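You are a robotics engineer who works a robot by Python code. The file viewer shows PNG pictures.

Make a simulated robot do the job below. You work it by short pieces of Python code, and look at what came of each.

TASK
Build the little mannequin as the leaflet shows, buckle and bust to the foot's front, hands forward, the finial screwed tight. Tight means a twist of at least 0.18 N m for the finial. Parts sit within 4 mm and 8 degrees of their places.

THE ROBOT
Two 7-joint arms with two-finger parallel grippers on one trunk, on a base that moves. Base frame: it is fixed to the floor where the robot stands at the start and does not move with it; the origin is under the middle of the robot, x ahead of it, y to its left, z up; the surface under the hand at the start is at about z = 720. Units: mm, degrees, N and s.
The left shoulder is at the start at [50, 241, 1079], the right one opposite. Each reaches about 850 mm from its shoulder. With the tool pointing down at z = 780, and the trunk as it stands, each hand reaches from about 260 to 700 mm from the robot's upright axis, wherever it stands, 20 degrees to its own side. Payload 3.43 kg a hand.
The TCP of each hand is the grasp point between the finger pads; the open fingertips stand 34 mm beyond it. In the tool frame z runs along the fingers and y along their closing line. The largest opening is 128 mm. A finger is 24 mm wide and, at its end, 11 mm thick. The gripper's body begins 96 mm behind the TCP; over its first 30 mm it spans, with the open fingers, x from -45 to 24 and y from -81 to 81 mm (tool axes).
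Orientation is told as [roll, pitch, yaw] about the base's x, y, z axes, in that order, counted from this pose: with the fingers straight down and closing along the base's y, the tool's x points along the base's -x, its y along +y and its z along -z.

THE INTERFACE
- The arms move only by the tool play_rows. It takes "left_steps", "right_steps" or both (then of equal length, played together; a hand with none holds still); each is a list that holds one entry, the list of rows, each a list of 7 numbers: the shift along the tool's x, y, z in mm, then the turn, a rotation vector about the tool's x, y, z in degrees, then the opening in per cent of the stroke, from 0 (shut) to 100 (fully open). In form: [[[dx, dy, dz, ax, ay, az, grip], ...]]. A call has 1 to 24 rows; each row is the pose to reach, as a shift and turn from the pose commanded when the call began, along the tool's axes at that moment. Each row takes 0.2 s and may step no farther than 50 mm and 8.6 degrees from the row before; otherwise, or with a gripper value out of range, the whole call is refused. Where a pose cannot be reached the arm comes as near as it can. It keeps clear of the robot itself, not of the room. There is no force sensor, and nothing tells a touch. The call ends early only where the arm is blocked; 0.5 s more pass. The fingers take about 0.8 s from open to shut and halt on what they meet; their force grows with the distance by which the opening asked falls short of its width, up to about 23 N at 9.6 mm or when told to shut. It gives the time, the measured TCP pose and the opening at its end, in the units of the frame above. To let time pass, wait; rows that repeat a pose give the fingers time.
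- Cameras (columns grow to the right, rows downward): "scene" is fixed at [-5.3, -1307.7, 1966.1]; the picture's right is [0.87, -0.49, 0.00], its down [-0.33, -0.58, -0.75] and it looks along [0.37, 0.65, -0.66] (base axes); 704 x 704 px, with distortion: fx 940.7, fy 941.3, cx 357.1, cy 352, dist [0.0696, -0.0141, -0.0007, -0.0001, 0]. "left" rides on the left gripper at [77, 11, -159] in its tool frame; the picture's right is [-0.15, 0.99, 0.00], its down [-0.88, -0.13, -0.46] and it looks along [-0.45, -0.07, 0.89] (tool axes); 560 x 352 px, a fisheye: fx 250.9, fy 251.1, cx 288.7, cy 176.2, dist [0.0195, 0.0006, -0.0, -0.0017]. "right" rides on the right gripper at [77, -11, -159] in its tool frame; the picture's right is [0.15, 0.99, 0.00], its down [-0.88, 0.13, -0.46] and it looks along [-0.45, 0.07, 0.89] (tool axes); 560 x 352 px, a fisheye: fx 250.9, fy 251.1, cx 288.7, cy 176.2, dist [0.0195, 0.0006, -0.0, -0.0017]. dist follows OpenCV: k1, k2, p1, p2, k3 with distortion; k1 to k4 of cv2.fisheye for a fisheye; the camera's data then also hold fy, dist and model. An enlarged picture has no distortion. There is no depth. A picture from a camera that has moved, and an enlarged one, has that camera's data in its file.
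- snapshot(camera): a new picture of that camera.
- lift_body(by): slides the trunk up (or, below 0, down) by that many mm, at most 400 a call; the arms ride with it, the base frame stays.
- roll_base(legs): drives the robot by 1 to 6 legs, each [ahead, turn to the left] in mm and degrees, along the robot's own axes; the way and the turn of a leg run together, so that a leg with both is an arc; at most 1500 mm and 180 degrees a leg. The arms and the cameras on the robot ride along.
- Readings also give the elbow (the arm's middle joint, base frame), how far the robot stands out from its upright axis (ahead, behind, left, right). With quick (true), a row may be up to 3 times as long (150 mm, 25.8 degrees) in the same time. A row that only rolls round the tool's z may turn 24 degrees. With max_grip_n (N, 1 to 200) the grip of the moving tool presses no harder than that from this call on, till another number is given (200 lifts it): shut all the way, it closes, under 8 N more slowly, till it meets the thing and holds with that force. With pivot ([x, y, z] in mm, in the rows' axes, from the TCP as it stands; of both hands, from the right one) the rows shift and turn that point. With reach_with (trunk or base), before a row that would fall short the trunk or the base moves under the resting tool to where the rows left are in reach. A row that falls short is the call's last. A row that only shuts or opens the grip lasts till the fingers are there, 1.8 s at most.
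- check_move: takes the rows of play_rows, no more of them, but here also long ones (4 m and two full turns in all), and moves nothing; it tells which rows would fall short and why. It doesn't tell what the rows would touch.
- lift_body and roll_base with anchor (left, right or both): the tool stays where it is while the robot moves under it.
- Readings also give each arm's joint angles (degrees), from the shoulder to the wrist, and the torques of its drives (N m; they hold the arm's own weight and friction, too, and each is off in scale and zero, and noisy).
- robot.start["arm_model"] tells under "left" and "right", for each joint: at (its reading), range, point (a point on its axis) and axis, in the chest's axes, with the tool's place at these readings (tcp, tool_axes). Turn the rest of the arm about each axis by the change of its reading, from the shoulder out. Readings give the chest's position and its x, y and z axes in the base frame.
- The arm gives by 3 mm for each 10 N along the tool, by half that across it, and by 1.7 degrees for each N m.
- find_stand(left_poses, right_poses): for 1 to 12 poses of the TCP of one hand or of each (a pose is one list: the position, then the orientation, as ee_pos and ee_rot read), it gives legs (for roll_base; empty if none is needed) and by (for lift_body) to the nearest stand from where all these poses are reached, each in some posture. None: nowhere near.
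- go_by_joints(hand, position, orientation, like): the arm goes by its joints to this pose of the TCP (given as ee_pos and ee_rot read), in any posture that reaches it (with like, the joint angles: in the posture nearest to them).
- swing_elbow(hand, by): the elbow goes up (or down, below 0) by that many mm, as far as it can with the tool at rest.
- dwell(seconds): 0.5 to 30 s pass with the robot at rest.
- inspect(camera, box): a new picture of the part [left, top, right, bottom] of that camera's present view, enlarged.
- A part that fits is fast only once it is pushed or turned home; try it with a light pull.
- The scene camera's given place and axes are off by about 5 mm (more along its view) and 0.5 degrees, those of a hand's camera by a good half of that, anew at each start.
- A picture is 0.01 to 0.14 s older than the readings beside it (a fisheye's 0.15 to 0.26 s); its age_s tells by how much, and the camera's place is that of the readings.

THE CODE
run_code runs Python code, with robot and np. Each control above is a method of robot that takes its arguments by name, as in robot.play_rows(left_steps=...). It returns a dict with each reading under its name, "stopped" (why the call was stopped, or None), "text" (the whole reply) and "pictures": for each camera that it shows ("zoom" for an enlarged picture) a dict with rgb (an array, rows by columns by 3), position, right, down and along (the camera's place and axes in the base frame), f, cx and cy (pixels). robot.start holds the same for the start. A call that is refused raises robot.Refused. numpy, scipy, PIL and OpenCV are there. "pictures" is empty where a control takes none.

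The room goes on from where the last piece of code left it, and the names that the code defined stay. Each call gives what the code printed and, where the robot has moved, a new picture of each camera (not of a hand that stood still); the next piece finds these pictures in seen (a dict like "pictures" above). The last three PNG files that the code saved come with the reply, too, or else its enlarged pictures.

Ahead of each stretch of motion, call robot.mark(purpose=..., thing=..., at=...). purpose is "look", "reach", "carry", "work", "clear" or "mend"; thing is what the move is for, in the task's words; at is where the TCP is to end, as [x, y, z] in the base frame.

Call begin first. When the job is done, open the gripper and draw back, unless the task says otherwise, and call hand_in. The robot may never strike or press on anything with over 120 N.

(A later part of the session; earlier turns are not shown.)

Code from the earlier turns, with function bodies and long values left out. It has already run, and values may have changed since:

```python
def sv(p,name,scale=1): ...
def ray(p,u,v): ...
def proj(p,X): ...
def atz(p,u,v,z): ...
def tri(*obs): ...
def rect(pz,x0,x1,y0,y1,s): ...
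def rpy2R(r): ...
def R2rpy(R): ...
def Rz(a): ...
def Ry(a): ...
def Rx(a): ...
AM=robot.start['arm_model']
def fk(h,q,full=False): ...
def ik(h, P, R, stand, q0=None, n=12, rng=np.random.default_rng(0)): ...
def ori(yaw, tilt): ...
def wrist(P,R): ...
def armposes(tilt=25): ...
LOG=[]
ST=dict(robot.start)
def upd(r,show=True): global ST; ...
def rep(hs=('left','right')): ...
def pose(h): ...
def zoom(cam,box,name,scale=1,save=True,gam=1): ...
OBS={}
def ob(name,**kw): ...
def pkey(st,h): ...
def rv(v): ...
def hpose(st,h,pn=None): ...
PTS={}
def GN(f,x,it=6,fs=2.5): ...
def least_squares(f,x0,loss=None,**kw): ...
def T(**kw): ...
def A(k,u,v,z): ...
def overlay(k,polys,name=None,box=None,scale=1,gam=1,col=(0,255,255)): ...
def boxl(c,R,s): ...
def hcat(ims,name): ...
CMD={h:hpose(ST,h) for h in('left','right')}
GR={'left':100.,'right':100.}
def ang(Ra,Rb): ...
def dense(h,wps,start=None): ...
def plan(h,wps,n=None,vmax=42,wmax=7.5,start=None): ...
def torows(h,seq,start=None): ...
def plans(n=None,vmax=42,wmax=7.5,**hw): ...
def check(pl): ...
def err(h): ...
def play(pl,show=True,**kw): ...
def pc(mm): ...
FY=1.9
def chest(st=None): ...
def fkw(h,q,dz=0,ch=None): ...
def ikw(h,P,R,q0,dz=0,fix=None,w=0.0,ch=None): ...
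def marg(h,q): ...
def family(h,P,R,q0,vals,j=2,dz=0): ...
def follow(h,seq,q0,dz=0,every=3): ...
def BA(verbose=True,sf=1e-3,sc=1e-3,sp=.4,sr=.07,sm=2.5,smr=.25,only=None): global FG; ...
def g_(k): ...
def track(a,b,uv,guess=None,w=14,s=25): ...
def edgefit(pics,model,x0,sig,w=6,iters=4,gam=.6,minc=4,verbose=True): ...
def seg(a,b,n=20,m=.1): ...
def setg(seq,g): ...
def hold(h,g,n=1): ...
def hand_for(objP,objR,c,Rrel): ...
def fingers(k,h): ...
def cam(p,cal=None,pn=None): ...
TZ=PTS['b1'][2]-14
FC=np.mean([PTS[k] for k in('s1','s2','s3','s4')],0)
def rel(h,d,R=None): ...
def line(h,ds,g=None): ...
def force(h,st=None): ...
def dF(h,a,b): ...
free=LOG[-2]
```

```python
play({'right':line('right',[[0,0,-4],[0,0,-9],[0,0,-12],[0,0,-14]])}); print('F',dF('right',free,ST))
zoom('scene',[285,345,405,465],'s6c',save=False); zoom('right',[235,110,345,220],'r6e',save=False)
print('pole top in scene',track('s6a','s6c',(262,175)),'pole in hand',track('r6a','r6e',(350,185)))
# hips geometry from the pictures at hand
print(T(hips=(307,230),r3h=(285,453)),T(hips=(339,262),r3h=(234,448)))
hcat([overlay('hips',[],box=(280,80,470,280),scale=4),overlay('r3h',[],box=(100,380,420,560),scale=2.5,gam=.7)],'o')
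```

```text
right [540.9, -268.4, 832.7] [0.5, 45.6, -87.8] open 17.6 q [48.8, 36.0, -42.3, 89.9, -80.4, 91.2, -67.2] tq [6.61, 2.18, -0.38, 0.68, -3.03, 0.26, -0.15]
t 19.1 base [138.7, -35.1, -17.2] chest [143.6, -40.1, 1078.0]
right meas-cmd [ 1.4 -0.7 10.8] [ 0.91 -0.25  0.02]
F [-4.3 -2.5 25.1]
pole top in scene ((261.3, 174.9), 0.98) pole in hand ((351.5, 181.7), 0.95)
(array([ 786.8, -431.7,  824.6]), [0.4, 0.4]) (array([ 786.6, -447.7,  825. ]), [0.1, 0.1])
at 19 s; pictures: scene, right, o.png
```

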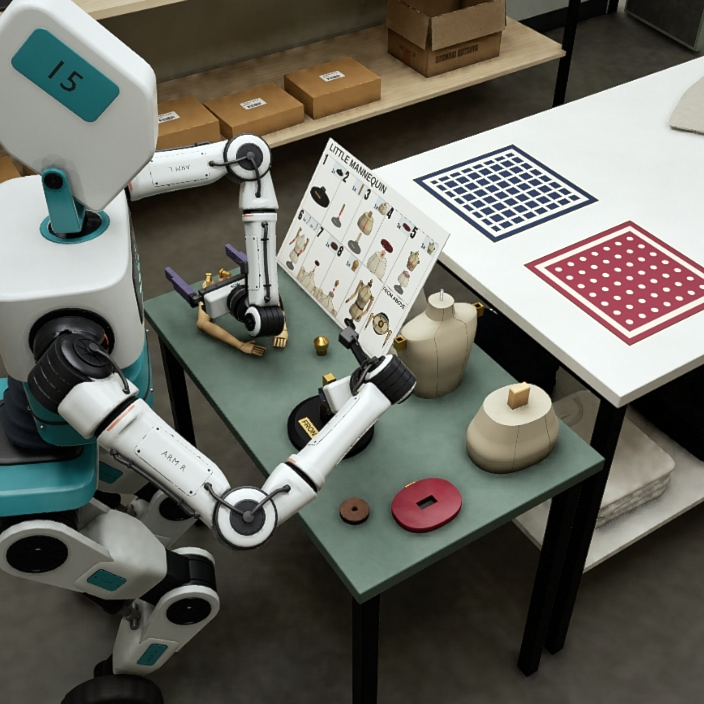

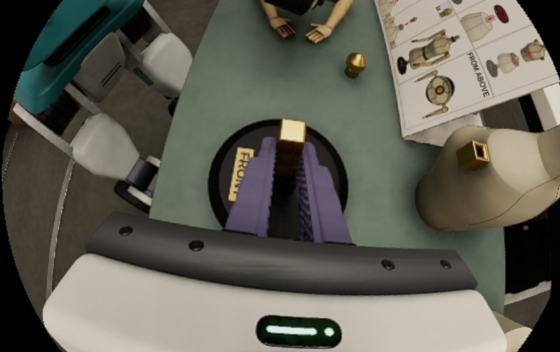

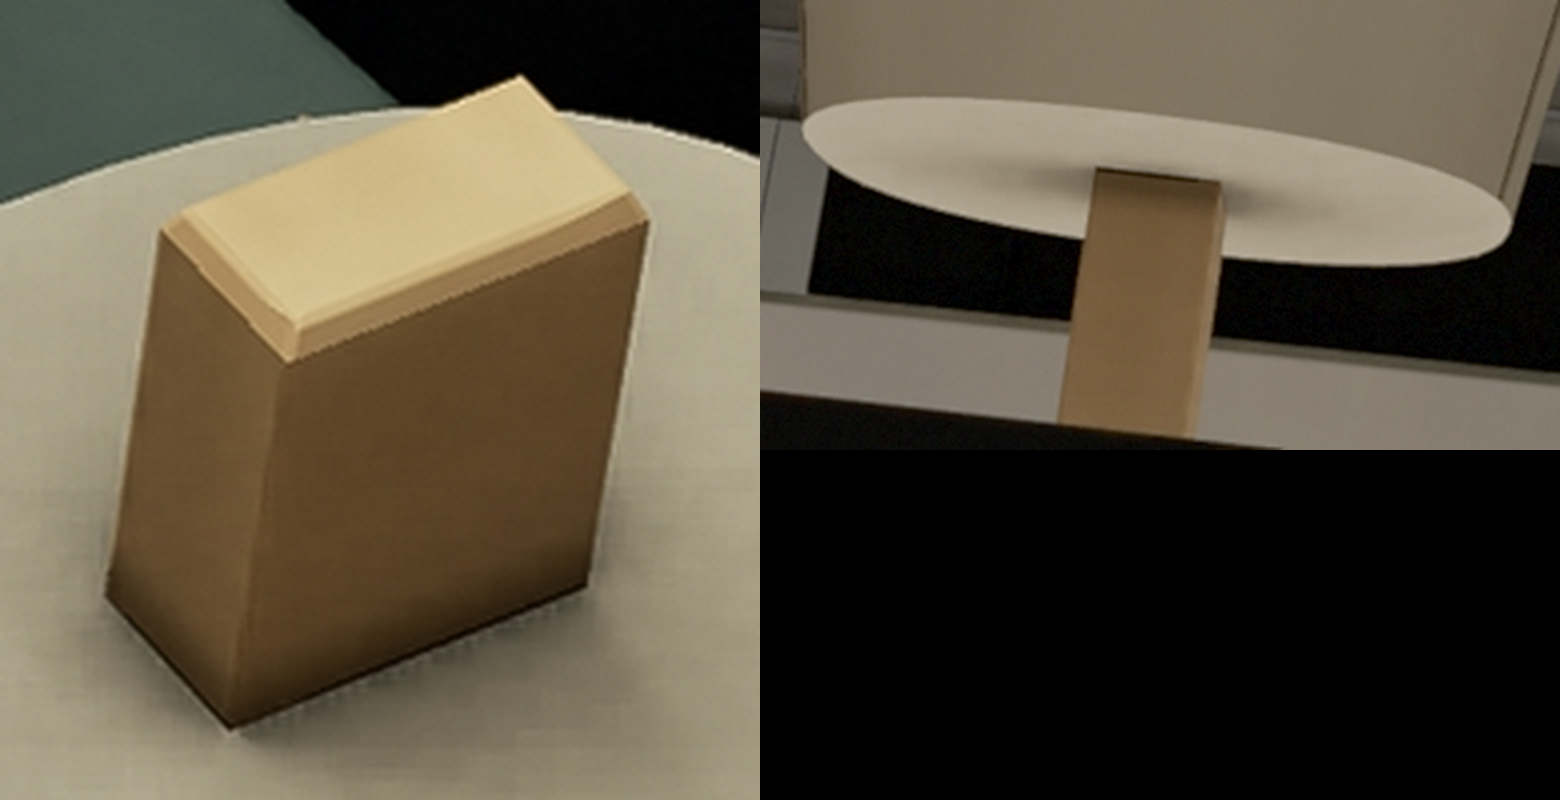

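```python
zt=824.8
base=[A('hips',280+108/4,80+597/4,zt),A('hips',280+232/4,80+728/4,zt),A('hips',280+588/4,80+585/4,zt)]; print(np.array(base))
for z in (860,862,864,866): print(z,[A('hips',280+u/4,80+v/4,z).round(1)[:2] for u,v in [(161,232),(290,365),(649,218)]],[A('hips',280+u/4,80+v/4,z+2).round(1)[:2] for u,v in [(185,208),(520,75)]])
def sup(c,yaw,a,b,n,t):
    t=np.radians(t); x=a*np.sign(np.cos(t))*np.abs(np.cos(t))**(2/n); y=b*np.sign(np.sin(t))*np.abs(np.sin(t))**(2/n)
    return np.array(c)+(Rz(yaw)@np.stack([x,y,0*x])).T
tt=np.arange(2,360,4.)
m=lambda x,k:[sup([x[0],x[1],x[2]],x[3],x[4],x[5],x[6],tt)]
htop=edgefit(['hips','r3h'],m,np.array([802.6,-440,824.8,-1,55,42,2.3]),np.array([10,10,10,10,10,10,1.]),w=10)
htop=edgefit(['hips','r3h'],m,htop,np.array([10,10,10,10,10,10,1.]),w=4)
pts=[(75,525),(110,578),(160,615),(230,635),(332,631),(400,612),(470,583),(535,545)]
pb=np.array([A('hips',u,v,TZ) for u,v in pts]+[A('r3h',u,v,TZ) for u,v in [(160,73),(200,57),(260,54),(330,62),(400,86),(450,121)]]); print(pb[:,:2].round(1).tolist())
hcat([overlay('hips',m(htop,0)),overlay('r3h',m(htop,0),gam=.7)],'o')
```

```text
[[ 786.59 -432.03  824.8 ]
 [ 786.42 -447.49  824.8 ]
 [ 818.13 -448.32  824.8 ]]
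860 [array([ 787.9, -430.4]), array([ 787.7, -446.1]), array([ 819.7, -446.5])] [array([ 789.5, -430.8]), array([ 819.1, -431.4])]
862 [array([ 786.4, -431.9]), array([ 786.3, -447.7]), array([ 818.2, -448.1])] [array([ 788. , -432.3]), array([ 817.7, -433. ])]
864 [array([ 785. , -433.5]), array([ 784.9, -449.2]), array([ 816.7, -449.6])] [array([ 786.6, -433.9]), array([ 816.2, -434.5])]
866 [array([ 783.6, -435.1]), array([ 783.4, -450.8]), array([ 815.2, -451.2])] [array([ 785.1, -435.5]), array([ 814.7, -436.1])]
fit [ 802.34 -439.73  824.61   -1.2    59.93   45.9     2.37] rms 0.27 182
fit [ 802.32 -439.77  824.63   -1.23   59.94   45.91    2.36] rms 0.26 180
[[722.2, -420.5], [719.2, -443.4], [723.9, -462.8], [737.5, -479.5], [765.0, -493.1], [787.2, -497.0], [812.5, -498.1], [839.0, -495.5], [741.7, -482.4], [727.5, -468.4], [720.8, -450.0], [720.5, -429.4], [730.7, -408.3], [751.4, -391.5]]
at 19 s; pictures: o.png
```

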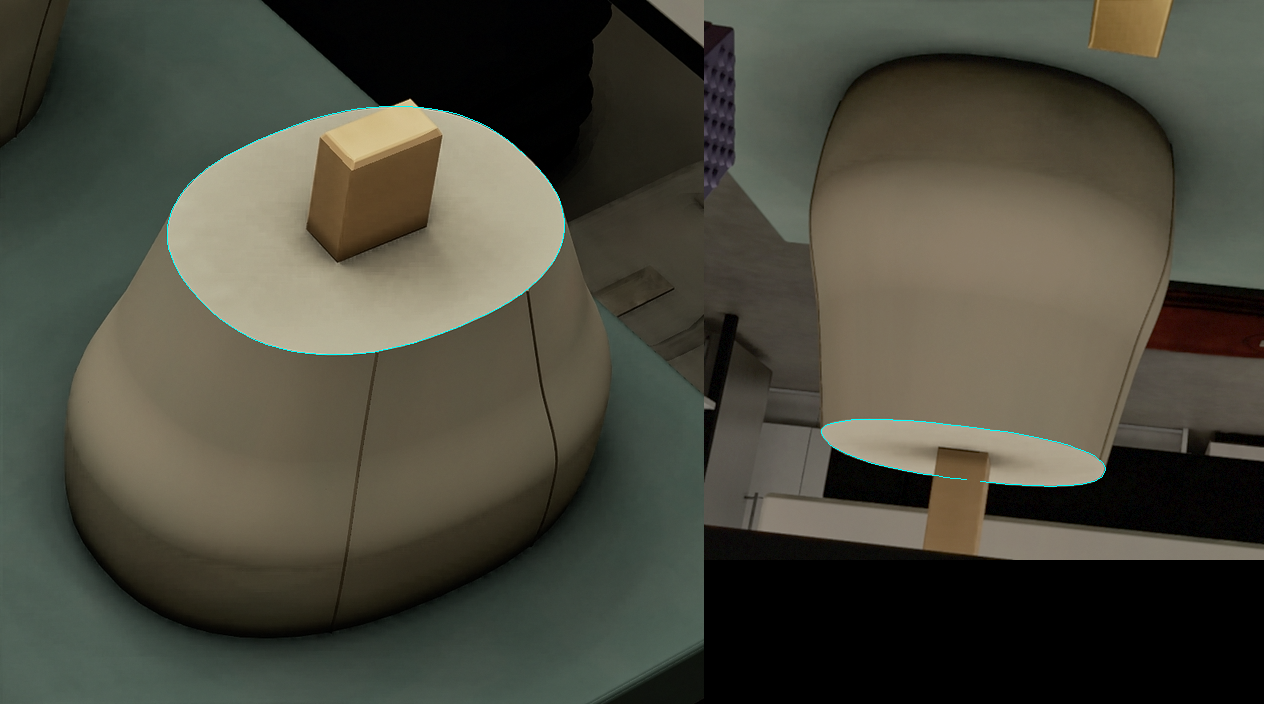

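```python
for u,v in [(107,215),(469,230),(117,330),(448,330)]:
    o,d=ray(cam('r3h'),u,v); X=o+d*(795-o[0])/d[0]; print('hips side',(X-[802.3,-439.8,TZ]).round(1))
hcat([overlay('s3hooks',[],gam=.8,box=(100,80,560,400),scale=2),overlay('l5a',[],gam=.8,box=(60,80,480,360),scale=2.2)],'o')
hcat([overlay('l3b',[],scale=1.6),overlay('l1cn',[],scale=1.6)],'o2')
```

```text
hips side [ -7.3 -63.5  30.1]
hips side [-7.3 60.4 20.2]
hips side [ -7.3 -52.9  69.6]
hips side [-7.3 56.6 56.7]
at 19 s; pictures: o.png, o2.png
```

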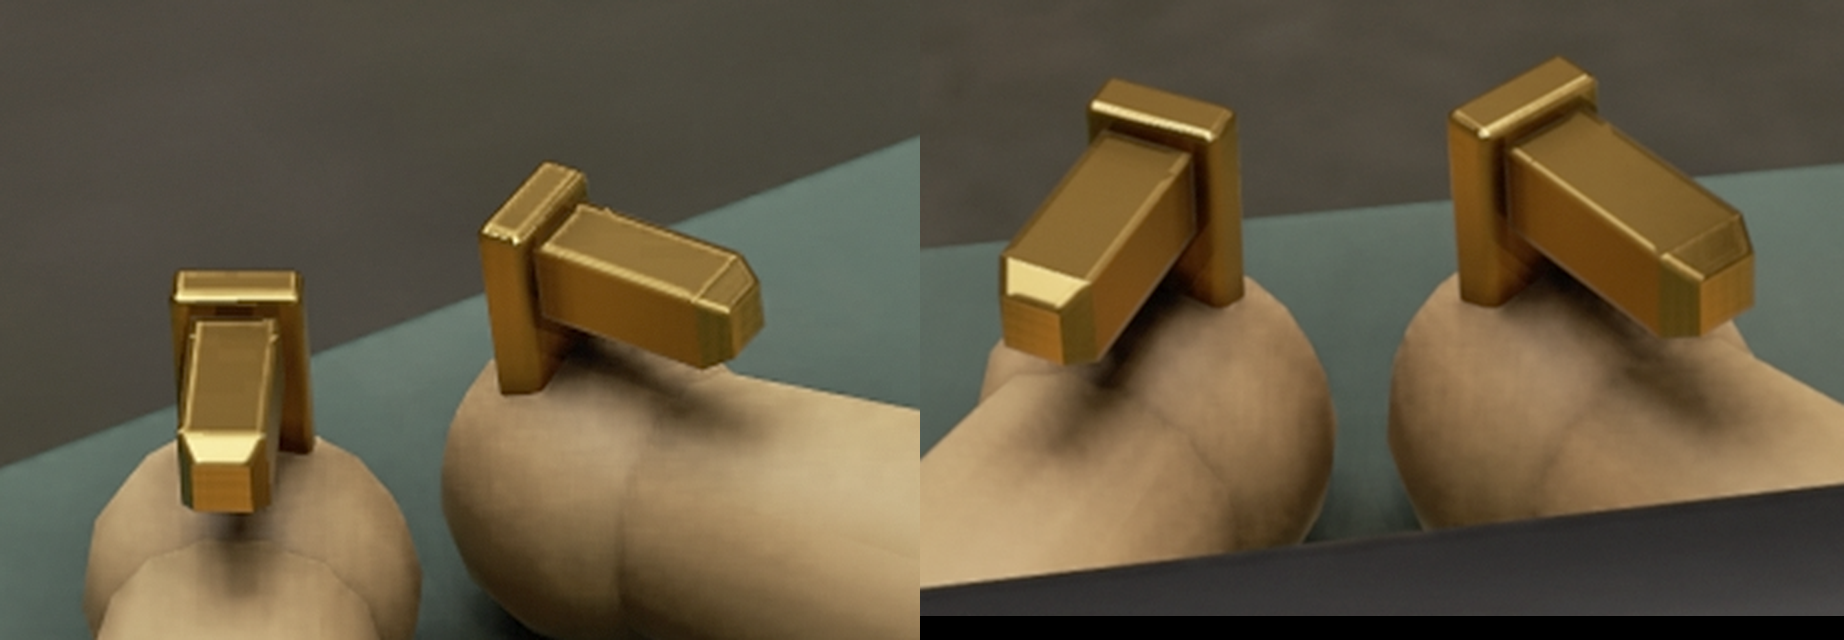

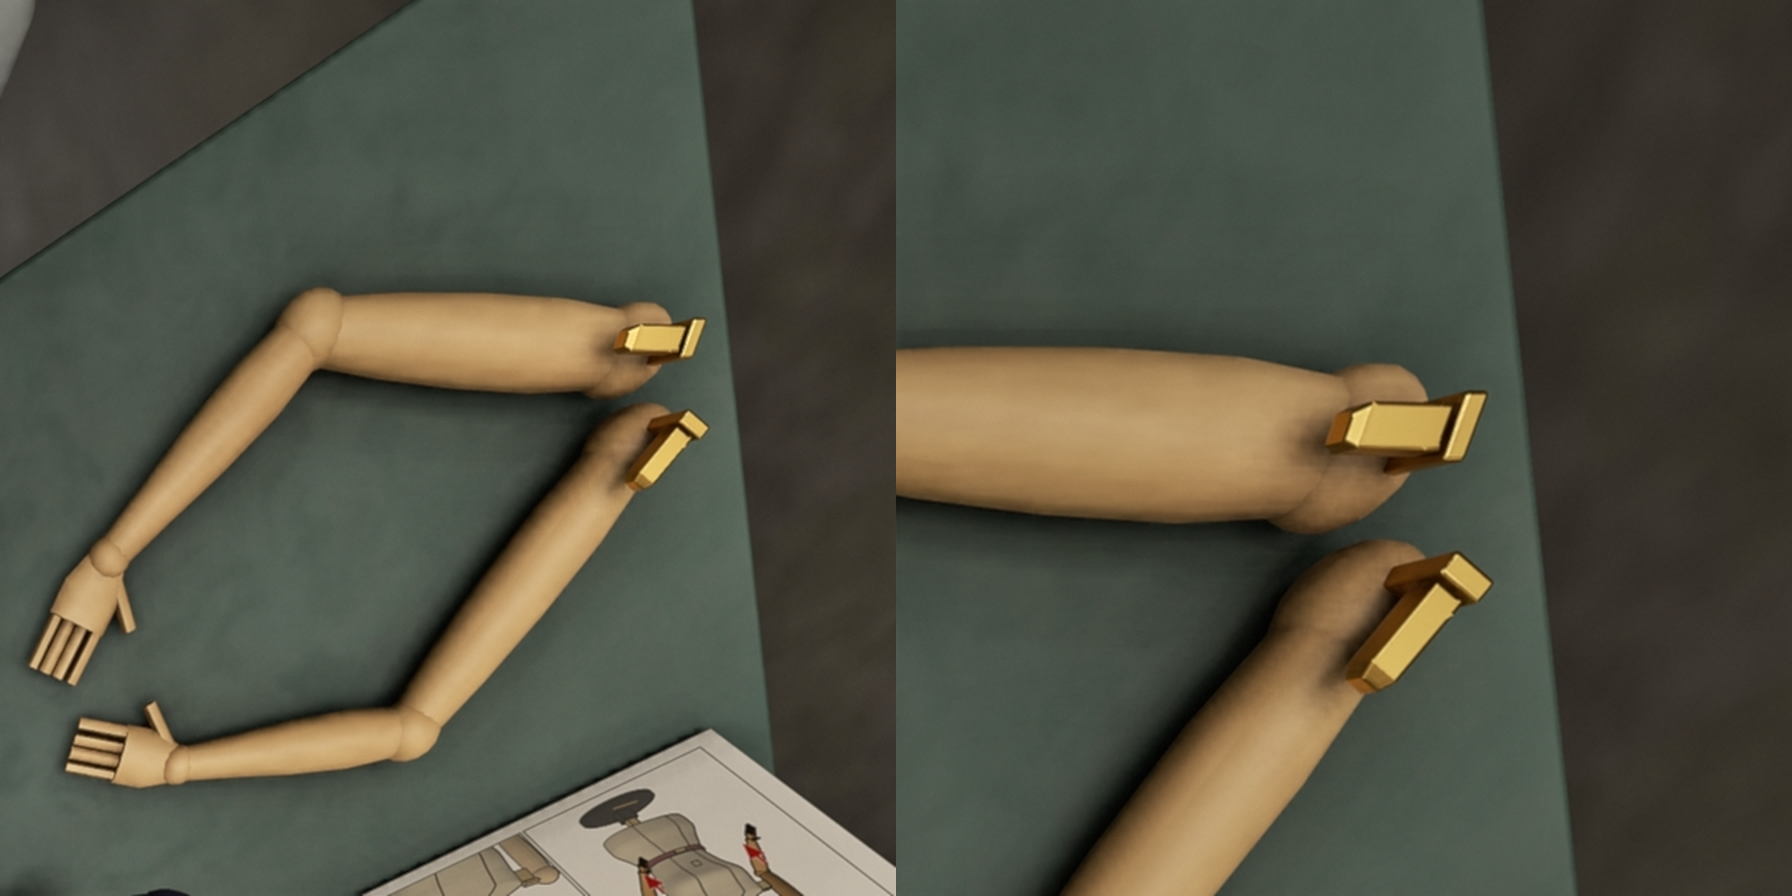

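```python
def cv_(u,v,off=0,box=(0,0),s=1): return ((u-off+.5)/s-.5+box[0],(v+.5)/s-.5+box[1])
sh=lambda u,v:cv_(u,v,0,(100,80),2); l5=lambda u,v:cv_(u,v,920,(60,80),2.2); lc=lambda u,v:cv_(u,v,896,(0,0),1.6); lb=lambda u,v:cv_(u,v,0,(0,0),1.6)
for n in('hA1','hA2'): OBS.pop(n,None); PTS.pop(n,None)
ob('Atip',s3hooks=sh(222.5,487),l5a=l5(1033,329)); ob('Btip',s3hooks=sh(746,318),l5a=l5(1727,294))
ob('Apl',s3hooks=sh(238,283),l5a=l5(1165,104),l1cn=lc(1469,426)); ob('Bpl',s3hooks=sh(535,198),l5a=l5(1522,94),l1cn=lc(1469,574))
ob('Ac1',s3hooks=sh(187,433),l5a=l5(1007,259),l1cn=lc(1367,403)); ob('Ac2',s3hooks=sh(258,433),l5a=l5(1085,279),l1cn=lc(1356,446))
ob('Bc1',s3hooks=sh(695,291),l5a=l5(1666,256),l1cn=lc(1371,659)); ob('Bc2',s3hooks=sh(737,254),l5a=l5(1738,215),l1cn=lc(1394,677))
ob('Ad1',s3hooks=sh(199,321),l5a=l5(1112,140)); ob('Ad2',s3hooks=sh(270,321),l5a=l5(1186,155))
ob('Bd1',s3hooks=sh(545,244),l5a=l5(1517,151)); ob('Bd2',s3hooks=sh(581,207),l5a=l5(1589,115))
BA(sm=4,smr=.35,sp=.5,sr=.08,only=['s1','b1','Atip','Apl','Ac1','Ac2','Ad1','Ad2','Btip','Bpl','Bc1','Bc2','Bd1','Bd2'])
print('Aball',T(s3hooks=sh(253,597),l5a=l5(1157,442),l1cn=lc(1348,449)),'Bball',T(s3hooks=sh(605,492),l5a=l5(1568,435),l1cn=lc(1350,615)))
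print('Aelb',T(s3arms=(113,444),l3b=lb(308,329),l1=(303,138)),'Belb',T(s3arms=(579,272),l3b=lb(415,733),l1=(326,382)))
print('Awr',T(s3arms=(354,578),l3b=lb(108,558)),'Bwr',T(s3arms=(624,478),l3b=lb(178,765)))
print('Afing',T(s3arms=(504,622),l3b=lb(53,672)),'Bfing',T(s3arms=(601,591),l3b=lb(74,745)))
print('fin',T(leaf3=(211,567),r5fin=(1108-840,225)))
```

```text
cost 29.0 312
scene [-1.1  -2.19  7.44 -0.18  0.01  0.23  0.    0.   -0.  ] +- [2.2  1.89 2.64 0.07 0.09 0.06 0.   0.   0.  ]
left [-6.72  0.95  5.29  0.07 -0.15  0.04 -0.    0.   -0.  ] +- [0.54 0.53 0.57 0.12 0.13 0.08 0.   0.   0.  ]
right [-2.15  0.83  2.38 -0.11  0.27  0.02  0.    0.    0.  ] +- [0.47 0.47 0.59 0.11 0.12 0.07 0.   0.   0.  ]
fg [11.52  0.56 33.47]
[('left', [-0.23, -0.02, -0.09, -0.01, 0.02, 0.02]), ('left', [0.08, 0.1, 0.21, -0.0, -0.03, 0.01]), ('left', [-0.0, -0.0, 0.0, 0.0, 0.0, 0.0]), ('left', [0.18, 0.12, 0.12, -0.0, -0.01, -0.04]), ('right', [0.1, -0.09, -0.46, 0.01, 0.02, 0.03]), ('right', [0.0, 0.0, -0.0, 0.0, 0.0, -0.0]), ('right', [-0.13, -0.44, -0.45, -0.02, 0.02, -0.02]), ('right', [0.01, 0.34, 0.63, 0.02, -0.01, -0.01])]
s1 [ 525.2 -231.3  774.7] [0.5 0.5 0.7]
b1 [ 576.7 -478.1  733.5] [0.7 0.5 0.8]
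Atip [496.5 221.3 759.7] [0.4 1.1 1. ]
Apl [507.2 241.8 765.4] [0.5 1.2 1. ]
Ac1 [494.9 224.2 764.4] [0.4 1.1 1. ]
Ac2 [500.9 221.7 763.9] [0.4 1.1 1. ]
Ad1 [502.7 240.4 763.4] [0.5 1.3 1. ]
Ad2 [508.5 238.1 762.9] [0.5 1.3 1.1]
Btip [547.4 220.7 760.2] [0.8 2.5 2.1]
Bpl [535.1 239.7 765.8] [0.5 1.5 1.2]
Bc1 [543.  220.8 764.3] [0.5 1.5 1.3]
Bc2 [548.9 225.4 763.8] [0.6 1.6 1.4]
Bd1 [534.  234.2 764.5] [0.6 1.9 1.5]
Bd2 [540.2 241.  762.3] [0.6 2.2 1.7]
big []
Aball (array([504.4, 241.4, 730.7]), [0.4, 1.0, 1.0]) Bball (array([538.4, 239.1, 731.2]), [0.3, 0.5, 0.3])
Aelb (array([444.4, 130.2, 732.9]), [0.5, 1.0, 1.4]) Belb (array([613.1, 139.3, 731.5]), [0.4, 1.6, 1.2])
Awr (array([485.3,  35.5, 730.5]), [0.0, 0.0]) Bwr (array([581. ,  39.4, 729. ]), [0.3, 0.3])
Afing (array([519.2,   0.3, 724.6]), [0.7, 0.7]) Bfing (array([552.8,  -1. , 724.1]), [0.0, 0.0])
fin (array([623.7, -47.8, 757.9]), [0.3, 0.3])
at 19 s; pictures: none, as the robot has not moved
```

```python
def armR(d,m,th):
    t=np.radians(th); z=d*np.cos(t)-m*np.sin(t); x=m*np.cos(t)+d*np.sin(t); return np.stack([x,np.cross(z,x),z],1)
up=np.array([0,0,1.]); dA=Rz(-118)@[1,0,0]; dB=Rz(-54)@[1,0,0]; eY=Rz(FY)@[0,1,0]
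AP={'Apick':(np.array([504.4,241.4,742])-9*dA,armR(dA,up,22),0),'Bpick':(np.array([555,230,742])-9*dB,armR(dB,up,22),0),
'Aput':(np.r_[FC[:2],1110]-104*eY,armR(-up,eY,22),0),'Bput':(np.r_[FC[:2],1110]+104*eY,armR(-up,-eY,22),0),'wait':(np.array([490,200,816.]),ori(96,86),0)}
def allik(h,P,R,dz=0,ch=None,N=24):
    # closed family by the elbow's swivel
    out=[]; c,C=ch or chest(); sg=1 if h=='left' else -1
    rng=np.random.default_rng(1); lim=np.array(AM[h]['range'])
    for k in range(N):
        q0=lim[:,0]+(lim[:,1]-lim[:,0])*rng.uniform(.1,.9,7); q0[1]=rng.uniform(-20,85)
        q,e=ikw(h,P,R,q0,dz,ch=ch)
        if e>1: continue
        q=(q+180)%360-180
        for qq in (q,(q*[1,1,1,1,1,-1,1]+[0,0,0,0,180,0,180]+180)%360-180):
            if marg(h,qq)>0: out.append(qq)
    return sorted(out,key=lambda q:(q[5]>0,q[2]))
for k,(P,R,_) in AP.items():
  for dz in ([0] if 'put' not in k else [0,140]):
    print(k,dz)
    o=allik('left',P,R,dz,N=50)
    last=None
    for q in o:
        if last is None or np.abs(q-last).max()>18: print('  ',q.round(0),'m',round(marg('left',q)),'elb',fkw('left',q,dz)[2][3].round(0)); last=q
```

```text
Apick 0
   [  76.   81. -126.   76.  163.  -86.   39.] m 1 elb [ 408.  449. 1052.]
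   [ 37.  83. -80.  76. 156. -88.  44.] m 8 elb [ 390.  455. 1033.]
   [ 19.  82. -59.  76. 152. -90.  46.] m 12 elb [ 381.  457. 1023.]
   [  2.  79. -37.  76. 147. -92.  50.] m 17 elb [ 369.  459. 1008.]
   [-11.  72. -14.  76. 138. -96.  56.] m 19 elb [349. 456. 977.]
   [ -14.   59.    5.   76.  123. -107.   65.] m 8 elb [325. 436. 921.]
   [  83.   23.  135.   76. -116. -113.  -17.] m 2 elb [ 566.  224. 1031.]
   [  76.   81. -126.   76.  -17.   86. -141.] m 21 elb [ 408.  449. 1052.]
   [  37.   83.  -80.   76.  -24.   88. -136.] m 27 elb [ 390.  455. 1033.]
   [  19.   82.  -59.   76.  -28.   90. -134.] m 25 elb [ 381.  457. 1023.]
   [   2.   79.  -37.   76.  -33.   92. -130.] m 23 elb [ 369.  459. 1008.]
   [ -11.   72.  -14.   76.  -42.   96. -124.] m 19 elb [349. 456. 977.]
   [ -14.   59.    5.   76.  -57.  107. -115.] m 8 elb [325. 436. 921.]
   [ 83.  23. 135.  76.  64. 113. 163.] m 2 elb [ 566.  224. 1031.]
Bpick 0
   [ 119.  138. -146.  111.  137.  -42.   80.] m 1 elb [149. 438. 956.]
   [  73.  106. -134.  111. -147.  -38.   18.] m 13 elb [ 280.  486. 1086.]
   [  19.  101.  -91.  111. -127.  -47.    3.] m 33 elb [ 342.  474. 1114.]
   [  -5.  102.  -71.  111. -122.  -51.   -0.] m 33 elb [ 363.  466. 1121.]
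   [ -33.  106.  -49.  111. -114.  -58.   -5.] m 33 elb [ 398.  450. 1128.]
   [-66.  47.  33. 111. 147. -38.  72.] m 0 elb [163. 453. 980.]
   [-53.  33.  37. 111. 122. -51.  90.] m 13 elb [132. 404. 913.]
   [-38.  18.  45. 111. 104. -70.  99.] m 28 elb [133. 329. 841.]
   [ -13.   -0.   64.  111.   82. -102.  101.] m 13 elb [210. 208. 774.]
   [  95.   40.  146.  111.  -83. -101.  -11.] m 1 elb [ 545.  306. 1082.]
   [ 119.  138. -146.  111.  -43.   42. -100.] m 1 elb [149. 438. 956.]
   [  94.  115. -145.  111.    9.   34. -143.] m 2 elb [ 231.  483. 1053.]
   [  73.  106. -134.  111.   33.   38. -162.] m 10 elb [ 280.  486. 1086.]
   [ -66.   47.   33.  111.  -33.   38. -108.] m 0 elb [163. 453. 980.]
   [-53.  33.  37. 111. -58.  51. -90.] m 13 elb [132. 404. 913.]
   [-38.  18.  45. 111. -76.  70. -81.] m 28 elb [133. 329. 841.]
   [-13.  -0.  64. 111. -98. 102. -79.] m 13 elb [210. 208. 774.]
   [ 95.  40. 146. 111.  97. 101. 169.] m 1 elb [ 545.  306. 1082.]
Aput 0
   [ 129.  -13. -104.   47.  137.  -79.  -11.] m 10 elb [ 460.   21. 1262.]
   [118. -13. -80.  47. 111. -88.  -5.] m 10 elb [ 488.   15. 1220.]
   [108. -16. -58.  47.  86. -99.  -3.] m 7 elb [ 495.   -5. 1177.]
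   [ 129.  -13. -104.   47.  -43.   79.  169.] m 3 elb [ 460.   21. 1262.]
Aput 140
   [ 120.   -9. -111.   68.  129.  -59.   -4.] m 14 elb [ 497.   35. 1365.]
   [ 97.  -7. -78.  68.  91. -81.   5.] m 16 elb [ 535.   33. 1262.]
   [ 85. -11. -61.  68.  72. -94.   3.] m 12 elb [ 527.   12. 1203.]
   [  72.  -22.  -39.   68.   45. -108.   -7.] m 1 elb [ 486.  -28. 1146.]
Bput 0
   [ 145.  -13. -131.   59.  153. -109.  156.] m 6 elb [ 410.   41. 1317.]
   [ 145.  -13. -131.   59.  -27.  109.  -24.] m 6 elb [ 410.   41. 1317.]
Bput 140
   [ 138.  -13. -133.   77.  150.  -88.  164.] m 8 elb [ 440.   35. 1431.]
   [ 138.  -13. -133.   77.  -30.   88.  -16.] m 10 elb [ 440.   35. 1431.]
   [ 125.   -4. -115.   77.  -49.   98.   -4.] m 17 elb [ 496.   62. 1389.]
wait 0
   [  33.   99.  -97.  103. -161.  -72.   24.] m 3 elb [ 337.  476. 1101.]
   [  -6.  100.  -63.  103. -154.  -75.   17.] m 10 elb [ 366.  466. 1114.]
   [ -26.  103.  -48.  103. -150.  -77.   13.] m 14 elb [ 387.  457. 1122.]
   [-58.  52.  31. 103. 154. -75.  65.] m 8 elb [198. 458. 967.]
   [-43.  36.  37. 103. 136. -87.  82.] m 23 elb [171. 403. 887.]
   [ -25.   18.   49.  103.  119. -106.   97.] m 9 elb [191. 314. 810.]
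   [  95.   37.  144.  103. -113. -115.  -19.] m 0 elb [ 551.  291. 1083.]
   [  74.  102. -130.  103.    9.   70. -148.] m 17 elb [ 301.  484. 1080.]
   [  49.  100. -110.  103.   16.   71. -153.] m 19 elb [ 325.  479. 1095.]
   [  22.   99.  -87.  103.   20.   73. -158.] m 14 elb [ 345.  474. 1105.]
   [  -6.  100.  -63.  103.   26.   75. -163.] m 9 elb [ 366.  466. 1114.]
   [ -26.  103.  -48.  103.   30.   77. -167.] m 5 elb [ 387.  457. 1122.]
   [ -58.   52.   31.  103.  -26.   75. -115.] m 8 elb [198. 458. 967.]
   [-43.  36.  37. 103. -44.  87. -98.] m 23 elb [171. 403. 887.]
   [-25.  18.  49. 103. -61. 106. -83.] m 9 elb [191. 314. 810.]
   [ 95.  37. 144. 103.  67. 115. 161.] m 0 elb [ 551.  291. 1083.]
at 19 s; pictures: none, as the robot has not moved
```

```python
Pw=np.array([515,255,820.]); Rw=armR(Rz(-110)@[1,0,0],up,3)
family('left',Pw,Rw,[19,82,-59,76,152,-90,46],[-70,-50,-30,-15,0,10])
def hull(P,R,o=128):
    pts=[[x,y,34] for x in(-12,12) for y in(-o/2-11,o/2+11)]+[[x,y,z] for x in(-45,24) for y in(-81,81) for z in(-96,-126)]+[[97,0,-159],[45,0,-260],[-45,0,-260],[0,45,-260],[0,-45,-260]]
    return P+(R@np.array(pts).T).T
def jpath(h,qa,qb,dz=0,n=11):
    for s in np.linspace(0,1,n):
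        P,R,pts,_=fkw(h,qa+(qb-qa)*s,dz); H=hull(P,R); print(P.round(0),R[:,2],'low',H[H[:,2].argmin()].round(0),'xmax',H[H[:,0].argmax()].round(0),'elb',pts[3].round(0))
qw,e=ikw('left',Pw,Rw,[2,79,-37,76,147,-92,50],0,(2,-25)); print(qw,e)
jpath('left',np.array(ST['left_joint angles']),qw)
Rh=ori(180-1.25,30); Ph=np.array([802.3,-439.8,848])+Rh[:,2]*(14/np.cos(np.radians(30))-34); print(Ph)
P0,R0_=CMD['right']; P0=P0+[0,0,11]
seq=plan('right',[(P0-R0_[:,2]*45+[0,0,15],R0_),([650,-400,930],ori(-135,37)),(Ph-Rh[:,2]*55,Rh)],start=(P0,R0_))
follow('right',seq,ST['right_joint angles']); r=check({'right':seq})
```

```text
[  25.   85.  -70.   74.  174. -101.   44.] e 0.0 margin -10 elbow [ 378.  461. 1039.]
[   8.   84.  -50.   74.  172. -101.   46.] e 0.0 margin -8 elbow [ 371.  463. 1032.]
[  -8.   82.  -30.   74.  168. -102.   49.] e 0.0 margin -4 elbow [ 361.  464. 1021.]
[ -18.   77.  -15.   74.  163. -103.   53.] e 0.0 margin 1 elbow [ 349.  465. 1003.]
[ -21.   69.   -0.   74.  154. -106.   62.] e 0.0 margin 9 elbow [328. 459. 968.]
[ -20.   61.   10.   74.  146. -111.   70.] e 0.0 margin 4 elbow [314. 445. 932.]
[ -11.76   80.5   -25.     73.85  167.   -102.26   50.23] 0.035034321724164215
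[489. 200. 816.] [-0.11  0.99 -0.08] low [419.  93. 778.] xmax [584.  80. 781.] elb [ 570.  128. 1081.]
[424. 173. 777.] [-0.36  0.91 -0.17] low [529. 102. 736.] xmax [560. -50. 815.] elb [ 569.  164. 1028.]
[371. 142. 762.] [-0.63  0.76 -0.18] low [486.  99. 711.] xmax [569. -30. 793.] elb [557. 203. 981.]
[339. 113. 761.] [-0.84  0.53 -0.11] low [455. 103. 696.] xmax [581.   8. 769.] elb [534. 244. 944.]
[330.  93. 765.] [-0.97  0.25  0.  ] low [464. 110. 688.] xmax [591.  65. 744.] elb [504. 286. 917.]
[341.  86. 770.] [-0.99 -0.04  0.11] low [455. 145. 681.] xmax [603.  57. 761.] elb [470. 328. 904.]
[366.  96. 771.] [-0.93 -0.33  0.17] low [452. 191. 681.] xmax [624. 142. 742.] elb [435. 367. 905.]
[400. 124. 773.] [-0.8  -0.57  0.18] low [607. 260. 683.] xmax [635. 238. 736.] elb [404. 402. 919.]
[437. 165. 779.] [-0.64 -0.76  0.14] low [603. 354. 699.] xmax [638. 333. 749.] elb [378. 431. 944.]
[475. 212. 794.] [-0.48 -0.88  0.05] low [600. 437. 736.] xmax [639. 418. 783.] elb [363. 452. 978.]
[515. 255. 820.] [-0.34 -0.94 -0.05] low [472. 375. 780.] xmax [646. 484. 834.] elb [ 358.  465. 1016.]
[ 793.39 -439.61  863.44]
0 [ 540. -275.  844.] [ 50.  37. -42.  91. -80.  92. -66.] e 0.0 m 23 elb [ 266. -513.  925.]
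3 [ 566. -344.  909.] [ 58.  41. -38.  86. -78.  96. -59.] e 0.0 m 19 elb [ 267. -534.  964.]
6 [ 613. -380.  926.] [ 62.  42. -39.  85. -87.  90. -43.] e 0.0 m 25 elb [ 270. -539.  980.]
9 [ 665. -407.  930.] [ 66.  39. -42.  82. -99.  84. -24.] e 0.0 m 31 elb [ 288. -532.  991.]
12 [ 718. -429.  926.] [  71.   33.  -47.   74. -113.   82.   -6.] e 0.0 m 33 elb [ 322. -510. 1005.]
15 [ 762. -439.  913.] [  76.   23.  -52.   61. -124.   81.   10.] e 0.0 m 34 elb [ 361. -473. 1021.]
16 [ 766. -439.  911.] [  77.   23.  -52.   59. -124.   80.   11.] e 0.0 m 35 elb [ 364. -470. 1022.]
17 rows: every row is in reach
at 19 s; pictures: scene
```

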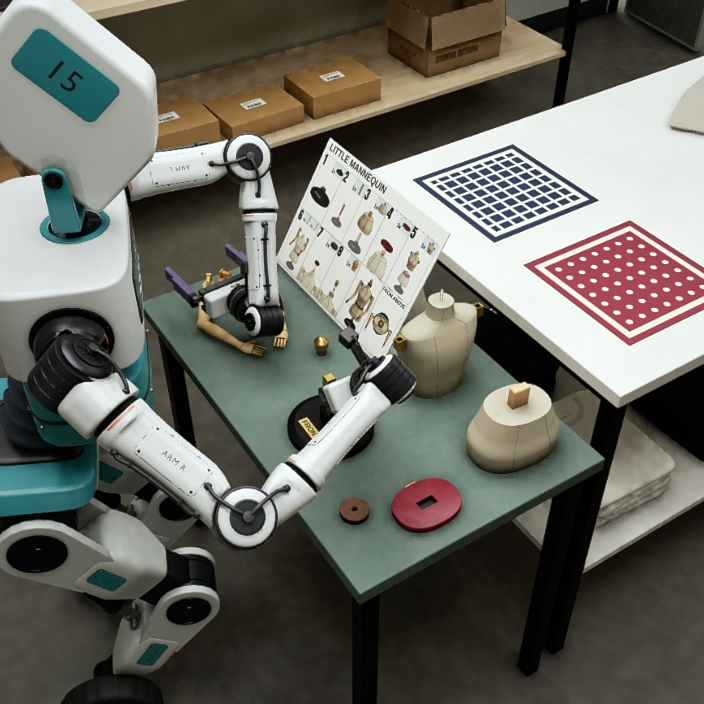

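```python
Pw=np.array([515,255,805.]); Rw=armR(Rz(-112)@[1,0,0],up,10)
wl=[([480,190,850],ori(-55,55)),([470,200,870],ori(-5,35)),([490,230,845],ori(42,55)),(Pw,Rw)]
sl=plan('left',wl,vmax=45,wmax=8.2)
follow('left',sl,ST['left_joint angles']); r=check({'left':sl})
print([int(hull(P,R)[:,2].min()) for P,R,g in sl]); print([int(hull(P,R)[:,0].max()) for P,R,g in sl])
```

```text
0 [489. 199. 818.] [  95.   12. -145.  104.  112. -115.   20.] e 0.0 m 0 elb [ 570.  134. 1088.]
3 [484. 192. 839.] [ 106.   25. -140.  110.  117. -107.   21.] e 0.0 m 7 elb [ 564.  210. 1145.]
6 [478. 190. 855.] [ 117.   41. -138.  114.  122. -101.   25.] e 0.0 m 9 elb [ 533.  296. 1173.]
9 [473. 194. 865.] [ 126.   56. -141.  118.  124.  -96.   38.] e 0.0 m 6 elb [ 487.  367. 1174.]
12 [470. 201. 870.] [ 135.   71. -145.  119.  124.  -95.   51.] e 0.0 m 2 elb [ 434.  426. 1144.]
15 [477. 212. 862.] [ 137.   83. -148.  112.  128.  -97.   60.] e 0.0 m -1 elb [ 396.  455. 1102.]
18 [489. 228. 847.] [ 135.   91. -151.  100.  135.  -98.   64.] e 0.0 m -4 elb [ 369.  467. 1069.]
21 [505. 245. 822.] [ 129.   91. -161.   86.  154.  -94.   53.] e 0.0 m -14 elb [ 366.  468. 1063.]
24 [515. 255. 805.] [ 109.   79. -167.   76.  181.  -96.   33.] e 0.0 m -20 elb [ 416.  446. 1081.]
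25 rows: left hand would fall short: row 23 (row 23: joint 5 at its end (1 is at the shoulder); short by 7.0 mm and 5.0 degrees; another posture of the arm reaches the last pose; with reach_with the robot looks for a place from which the rows are in reach)
[783, 801, 808, 812, 816, 820, 823, 826, 828, 829, 831, 833, 834, 832, 829, 827, 824, 821, 816, 811, 805, 798, 792, 781, 777]
[586, 595, 603, 617, 630, 639, 644, 645, 646, 650, 652, 653, 655, 660, 665, 670, 672, 673, 677, 678, 675, 669, 660, 654, 652]
at 19 s; pictures: scene
```

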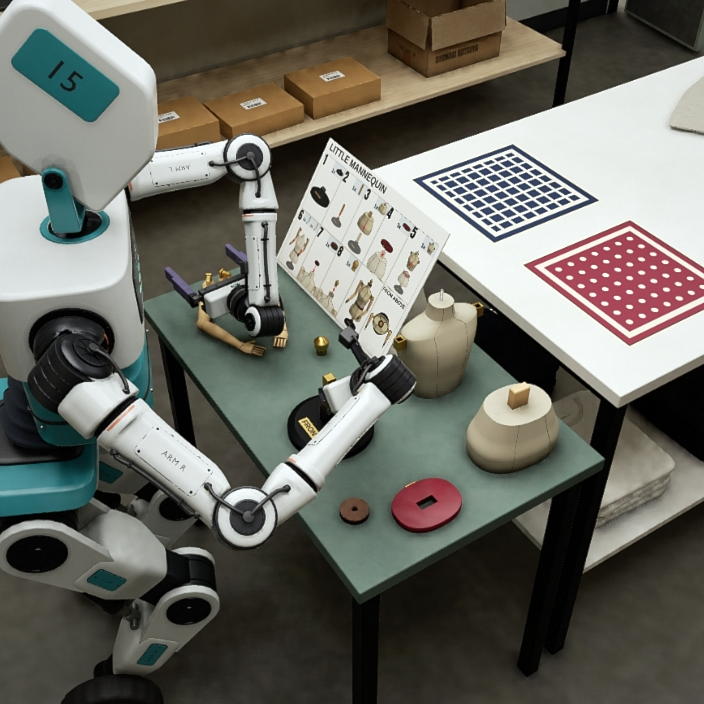

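```python
def show(h,P,R,dz,N=50):
    o=allik(h,P,R,dz,N=N); last=None
    for q in o:
        if (last is None or np.abs(q-last).max()>18) and marg(h,q)>4: print('  ',q.round(0),'m',round(marg(h,q)),'elb',fkw(h,q,dz)[2][3].round(0)); last=q
for k in ['Apick','Bpick','Aput','Bput']:
    print(k,100); show('left',*AP[k][:2],100)
for P_,az,pt in [([470,200,815],-112,14),([450,170,815],-118,12),([470,190,820],-125,12),([480,200,830],-118,18)]:
    wl=[([480,190,850],ori(-55,55)),([470,195,870],ori(-5,38)),(P_,armR(Rz(az)@[1,0,0],up,pt))]
    sl=plan('left',wl,vmax=45,wmax=8.2); print(P_,az,pt); r=check({'left':sl})
```

```text
Apick 100
   [ 29.  66. -78.  55. 153. -91.  35.] m 11 elb [ 414.  418. 1056.]
   [ 17.  64. -56.  55. 143. -94.  39.] m 21 elb [ 395.  419. 1038.]
   [  7.  59. -33.  55. 130. -99.  45.] m 16 elb [ 374.  414. 1013.]
   [   0.   47.   -2.   55.  106. -111.   51.] m 4 elb [349. 385. 965.]
   [  58.   63. -130.   55.   -1.   88. -158.] m 14 elb [ 461.  397. 1087.]
   [  48.   66. -110.   55.  -12.   88. -153.] m 19 elb [ 441.  408. 1076.]
   [  29.   66.  -78.   55.  -27.   91. -145.] m 24 elb [ 414.  418. 1056.]
   [  17.   64.  -56.   55.  -37.   94. -141.] m 21 elb [ 395.  419. 1038.]
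   [   7.   59.  -33.   55.  -50.   99. -135.] m 16 elb [ 374.  414. 1013.]
   [   0.   47.   -2.   55.  -74.  111. -129.] m 4 elb [349. 385. 965.]
Bpick 100
   [  51.   81. -133.   93. -118.  -57.   -4.] m 14 elb [ 392.  453. 1127.]
   [  19.   83.  -96.   93. -125.  -52.   -0.] m 39 elb [ 368.  462. 1123.]
   [  -4.   83.  -71.   93. -129.  -50.    2.] m 35 elb [ 355.  466. 1119.]
   [ -47.   72.  -15.   93. -152.  -41.   17.] m 12 elb [ 292.  474. 1095.]
   [-50.  50.   9.  93. 160. -40.  52.] m 4 elb [ 204.  445. 1036.]
   [-46.  40.  17.  93. 139. -45.  65.] m 20 elb [ 175.  416. 1002.]
   [-32.  16.  38.  93. 103. -69.  83.] m 34 elb [154. 311. 920.]
   [-17.   2.  56.  93.  83. -90.  84.] m 25 elb [193. 225. 879.]
   [  -0.   -6.   75.   93.   64. -109.   78.] m 6 elb [263. 161. 868.]
   [ -47.   72.  -15.   93.   28.   41. -163.] m 9 elb [ 292.  474. 1095.]
   [ -51.   64.   -3.   93.    9.   38. -150.] m 15 elb [ 254.  468. 1074.]
   [ -50.   50.    9.   93.  -20.   40. -128.] m 16 elb [ 204.  445. 1036.]
   [ -46.   40.   17.   93.  -41.   45. -115.] m 20 elb [ 175.  416. 1002.]
   [-32.  16.  38.  93. -77.  69. -97.] m 34 elb [154. 311. 920.]
   [-17.   2.  56.  93. -97.  90. -96.] m 25 elb [193. 225. 879.]
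   [  -0.   -6.   75.   93. -116.  109. -102.] m 6 elb [263. 161. 868.]
Aput 100
   [ 132.  -13. -123.   64.  152.  -58.  -15.] m 10 elb [ 455.   25. 1370.]
   [ 123.   -9. -108.   64.  132.  -64.   -6.] m 14 elb [ 489.   36. 1338.]
   [103.  -8. -78.  64.  96. -83.   3.] m 15 elb [ 527.   29. 1249.]
   [ 90. -13. -58.  64.  74. -97.   2.] m 10 elb [ 522.    5. 1189.]
   [ 132.  -13. -123.   64.  -28.   58.  165.] m 7 elb [ 455.   25. 1370.]
Bput 100
   [ 141.  -12. -132.   73.  151.  -93.  162.] m 10 elb [ 430.   41. 1402.]
   [ 141.  -12. -132.   73.  -29.   93.  -18.] m 11 elb [ 430.   41. 1402.]
   [ 128.   -4. -113.   73.  -48.  103.   -5.] m 12 elb [ 489.   65. 1361.]
[470, 200, 815] -112 14
24 rows: every row is in reach
[450, 170, 815] -118 12
24 rows: every row is in reach
[470, 190, 820] -125 12
23 rows: every row is in reach
[480, 200, 830] -118 18
23 rows: every row is in reach
at 19 s; pictures: scene
```

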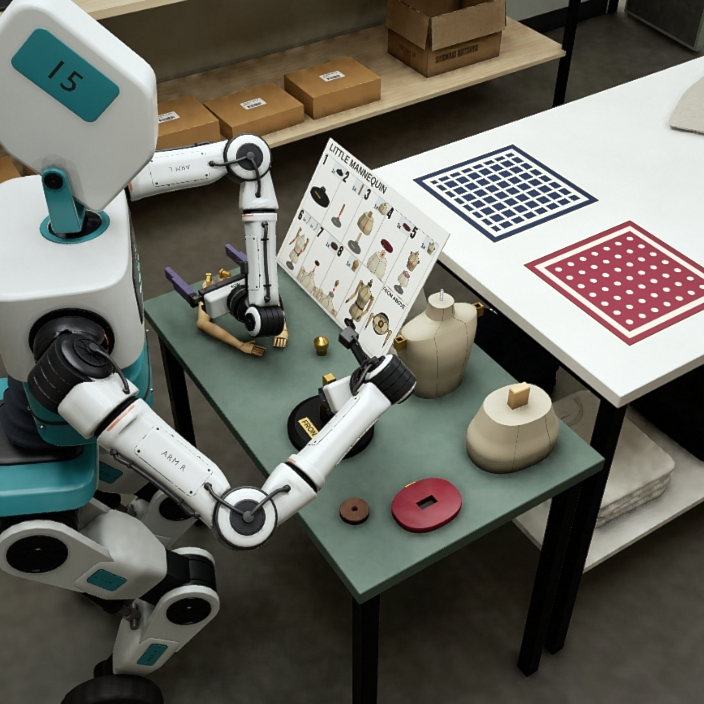

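```python
robot.mark(purpose='clear',thing='pole',at=[540,-300,880])
play({'right':line('right',[[0,0,10]],0)+line('right',[[0,0,10]],pc(46))})
assert ST['right_opening']>35
P0,R0_=CMD['right']
Pw=np.array([452,172,812.]); Rw=armR(Rz(-115)@[1,0,0],up,10)
Phpre=Ph+np.array([-12,0,48])
pl=plans(right=[(P0-R0_[:,2]*45+[0,0,15],R0_),([650,-400,930],ori(-135,37)),(Phpre,Rh)],left=[([480,190,850],ori(-55,55)),([465,190,870],ori(-5,38)),(Pw,Rw)],n=24)
for h in pl:
    s=[CMD[h]]+pl[h]; print(h,max(ang(a[1],b[1]) for a,b in zip(s,s[1:])),max(np.linalg.norm(a[0]-b[0]) for a,b in zip(s,s[1:])))
r=check(pl)
if 'every row' in r['text']:
    robot.mark(purpose='reach',thing='hips',at=[float(a) for a in Ph])
    play(pl)
```

```text
right [540.0, -267.4, 832.5] [0.2, 44.5, -87.8] open 46.4 q [49.1, 36.0, -42.7, 90.9, -81.2, 91.3, -66.2] tq [13.6, 1.22, 7.7, 3.98, 0.77, -0.13, 0.07]
t 20.0 base [138.7, -35.1, -17.2] chest [143.1, -40.0, 1077.9]
right meas-cmd [0.5 0.3 0.6] [-0.2  -0.08  0.23]
right 4.814705732527448 26.960887497296262
left 8.055212778686546 8.420745494495858
24 rows: every row is in reach
right [781.7, -439.3, 911.8] [0.1, 29.9, 178.6] open 46.4 q [78.5, 19.1, -52.2, 52.2, -125.2, 79.0, 8.2] tq [17.8, 0.35, 6.28, 4.26, -0.17, -0.51, 0.05]
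left [452.5, 173.0, 813.3] [0.9, 79.3, 66.0] open 127.8 q [96.7, 93.8, -140.0, 101.4, 163.9, -79.7, 48.9] tq [4.49, -1.85, 3.32, 0.55, 0.67, -0.86, 0.0]
t 25.4 base [138.7, -35.1, -17.2] chest [143.7, -39.9, 1077.2]
right meas-cmd [0.3 0.3 0.4] [-0.08  0.1  -0.2 ]
left meas-cmd [0.5 1.  1.3] [ 0.7  -0.14  0.11]
at 25 s; pictures: scene, right, left
```

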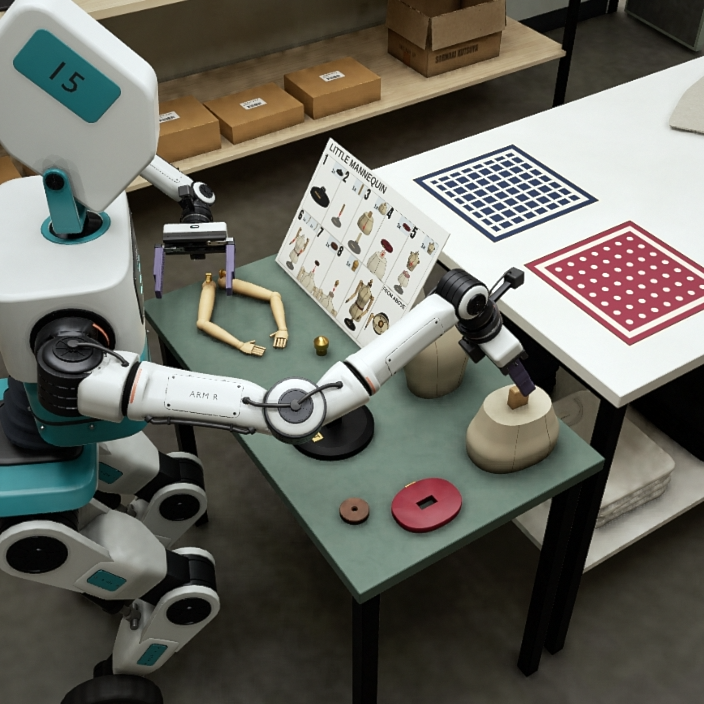

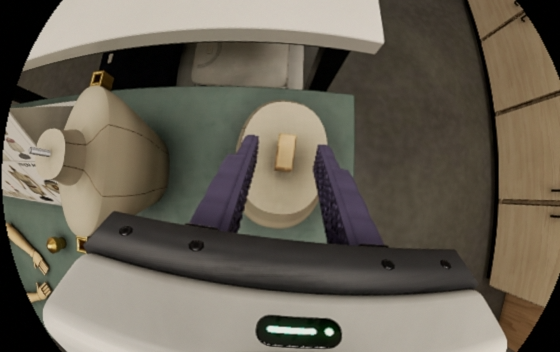

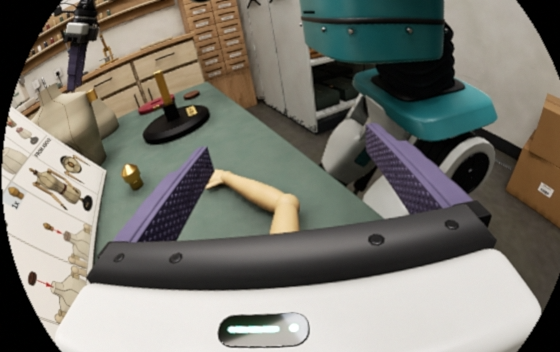

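```python
zoom('right',[230,95,345,235],'r7h',save=False); zoom('left',[135,60,215,150],'l7p',save=False); zoom('right',[20,65,175,255],'r7t',save=False); zoom('left',[20,70,125,185],'l7t',save=False)
print('check',T(hips=(307,230),r3h=(285,453)))
htop=edgefit(['hips','r3h'],m,htop,np.array([10,10,10,10,10,10,1.]),w=4)
FC=np.mean([PTS[k] for k in('s1','s2','s3','s4')],0); TZ=PTS['b1'][2]-14
Lt=boxl([htop[0],htop[1],htop[2]+20],Rz(htop[3]),[31.6,15.6,40])
Lp=boxl([FC[0],FC[1],738.7+55],Rz(FY),[18,18,110])+[np.array([PTS[k] for k in('s1','s2','s3','s4','s1')])]+[np.array([PTS[k] for k in('f1','f2','f3','f4','f1')])]
hcat([overlay('r7h',m(htop,0)+Lt,scale=1.6),overlay('l7p',Lp,scale=1.6,gam=.7)],'o')
hcat([overlay('r7t',[],scale=1.6,gam=.8),overlay('l7t',[],scale=1.6,gam=.8)],'o2')
```

```text
check (array([ 786.8, -431.7,  824.5]), [0.3, 0.3])
fit [ 802.34 -439.81  824.54   -1.3    59.94   45.91    2.36] rms 0.29 180
at 25 s; pictures: o.png, o2.png
```

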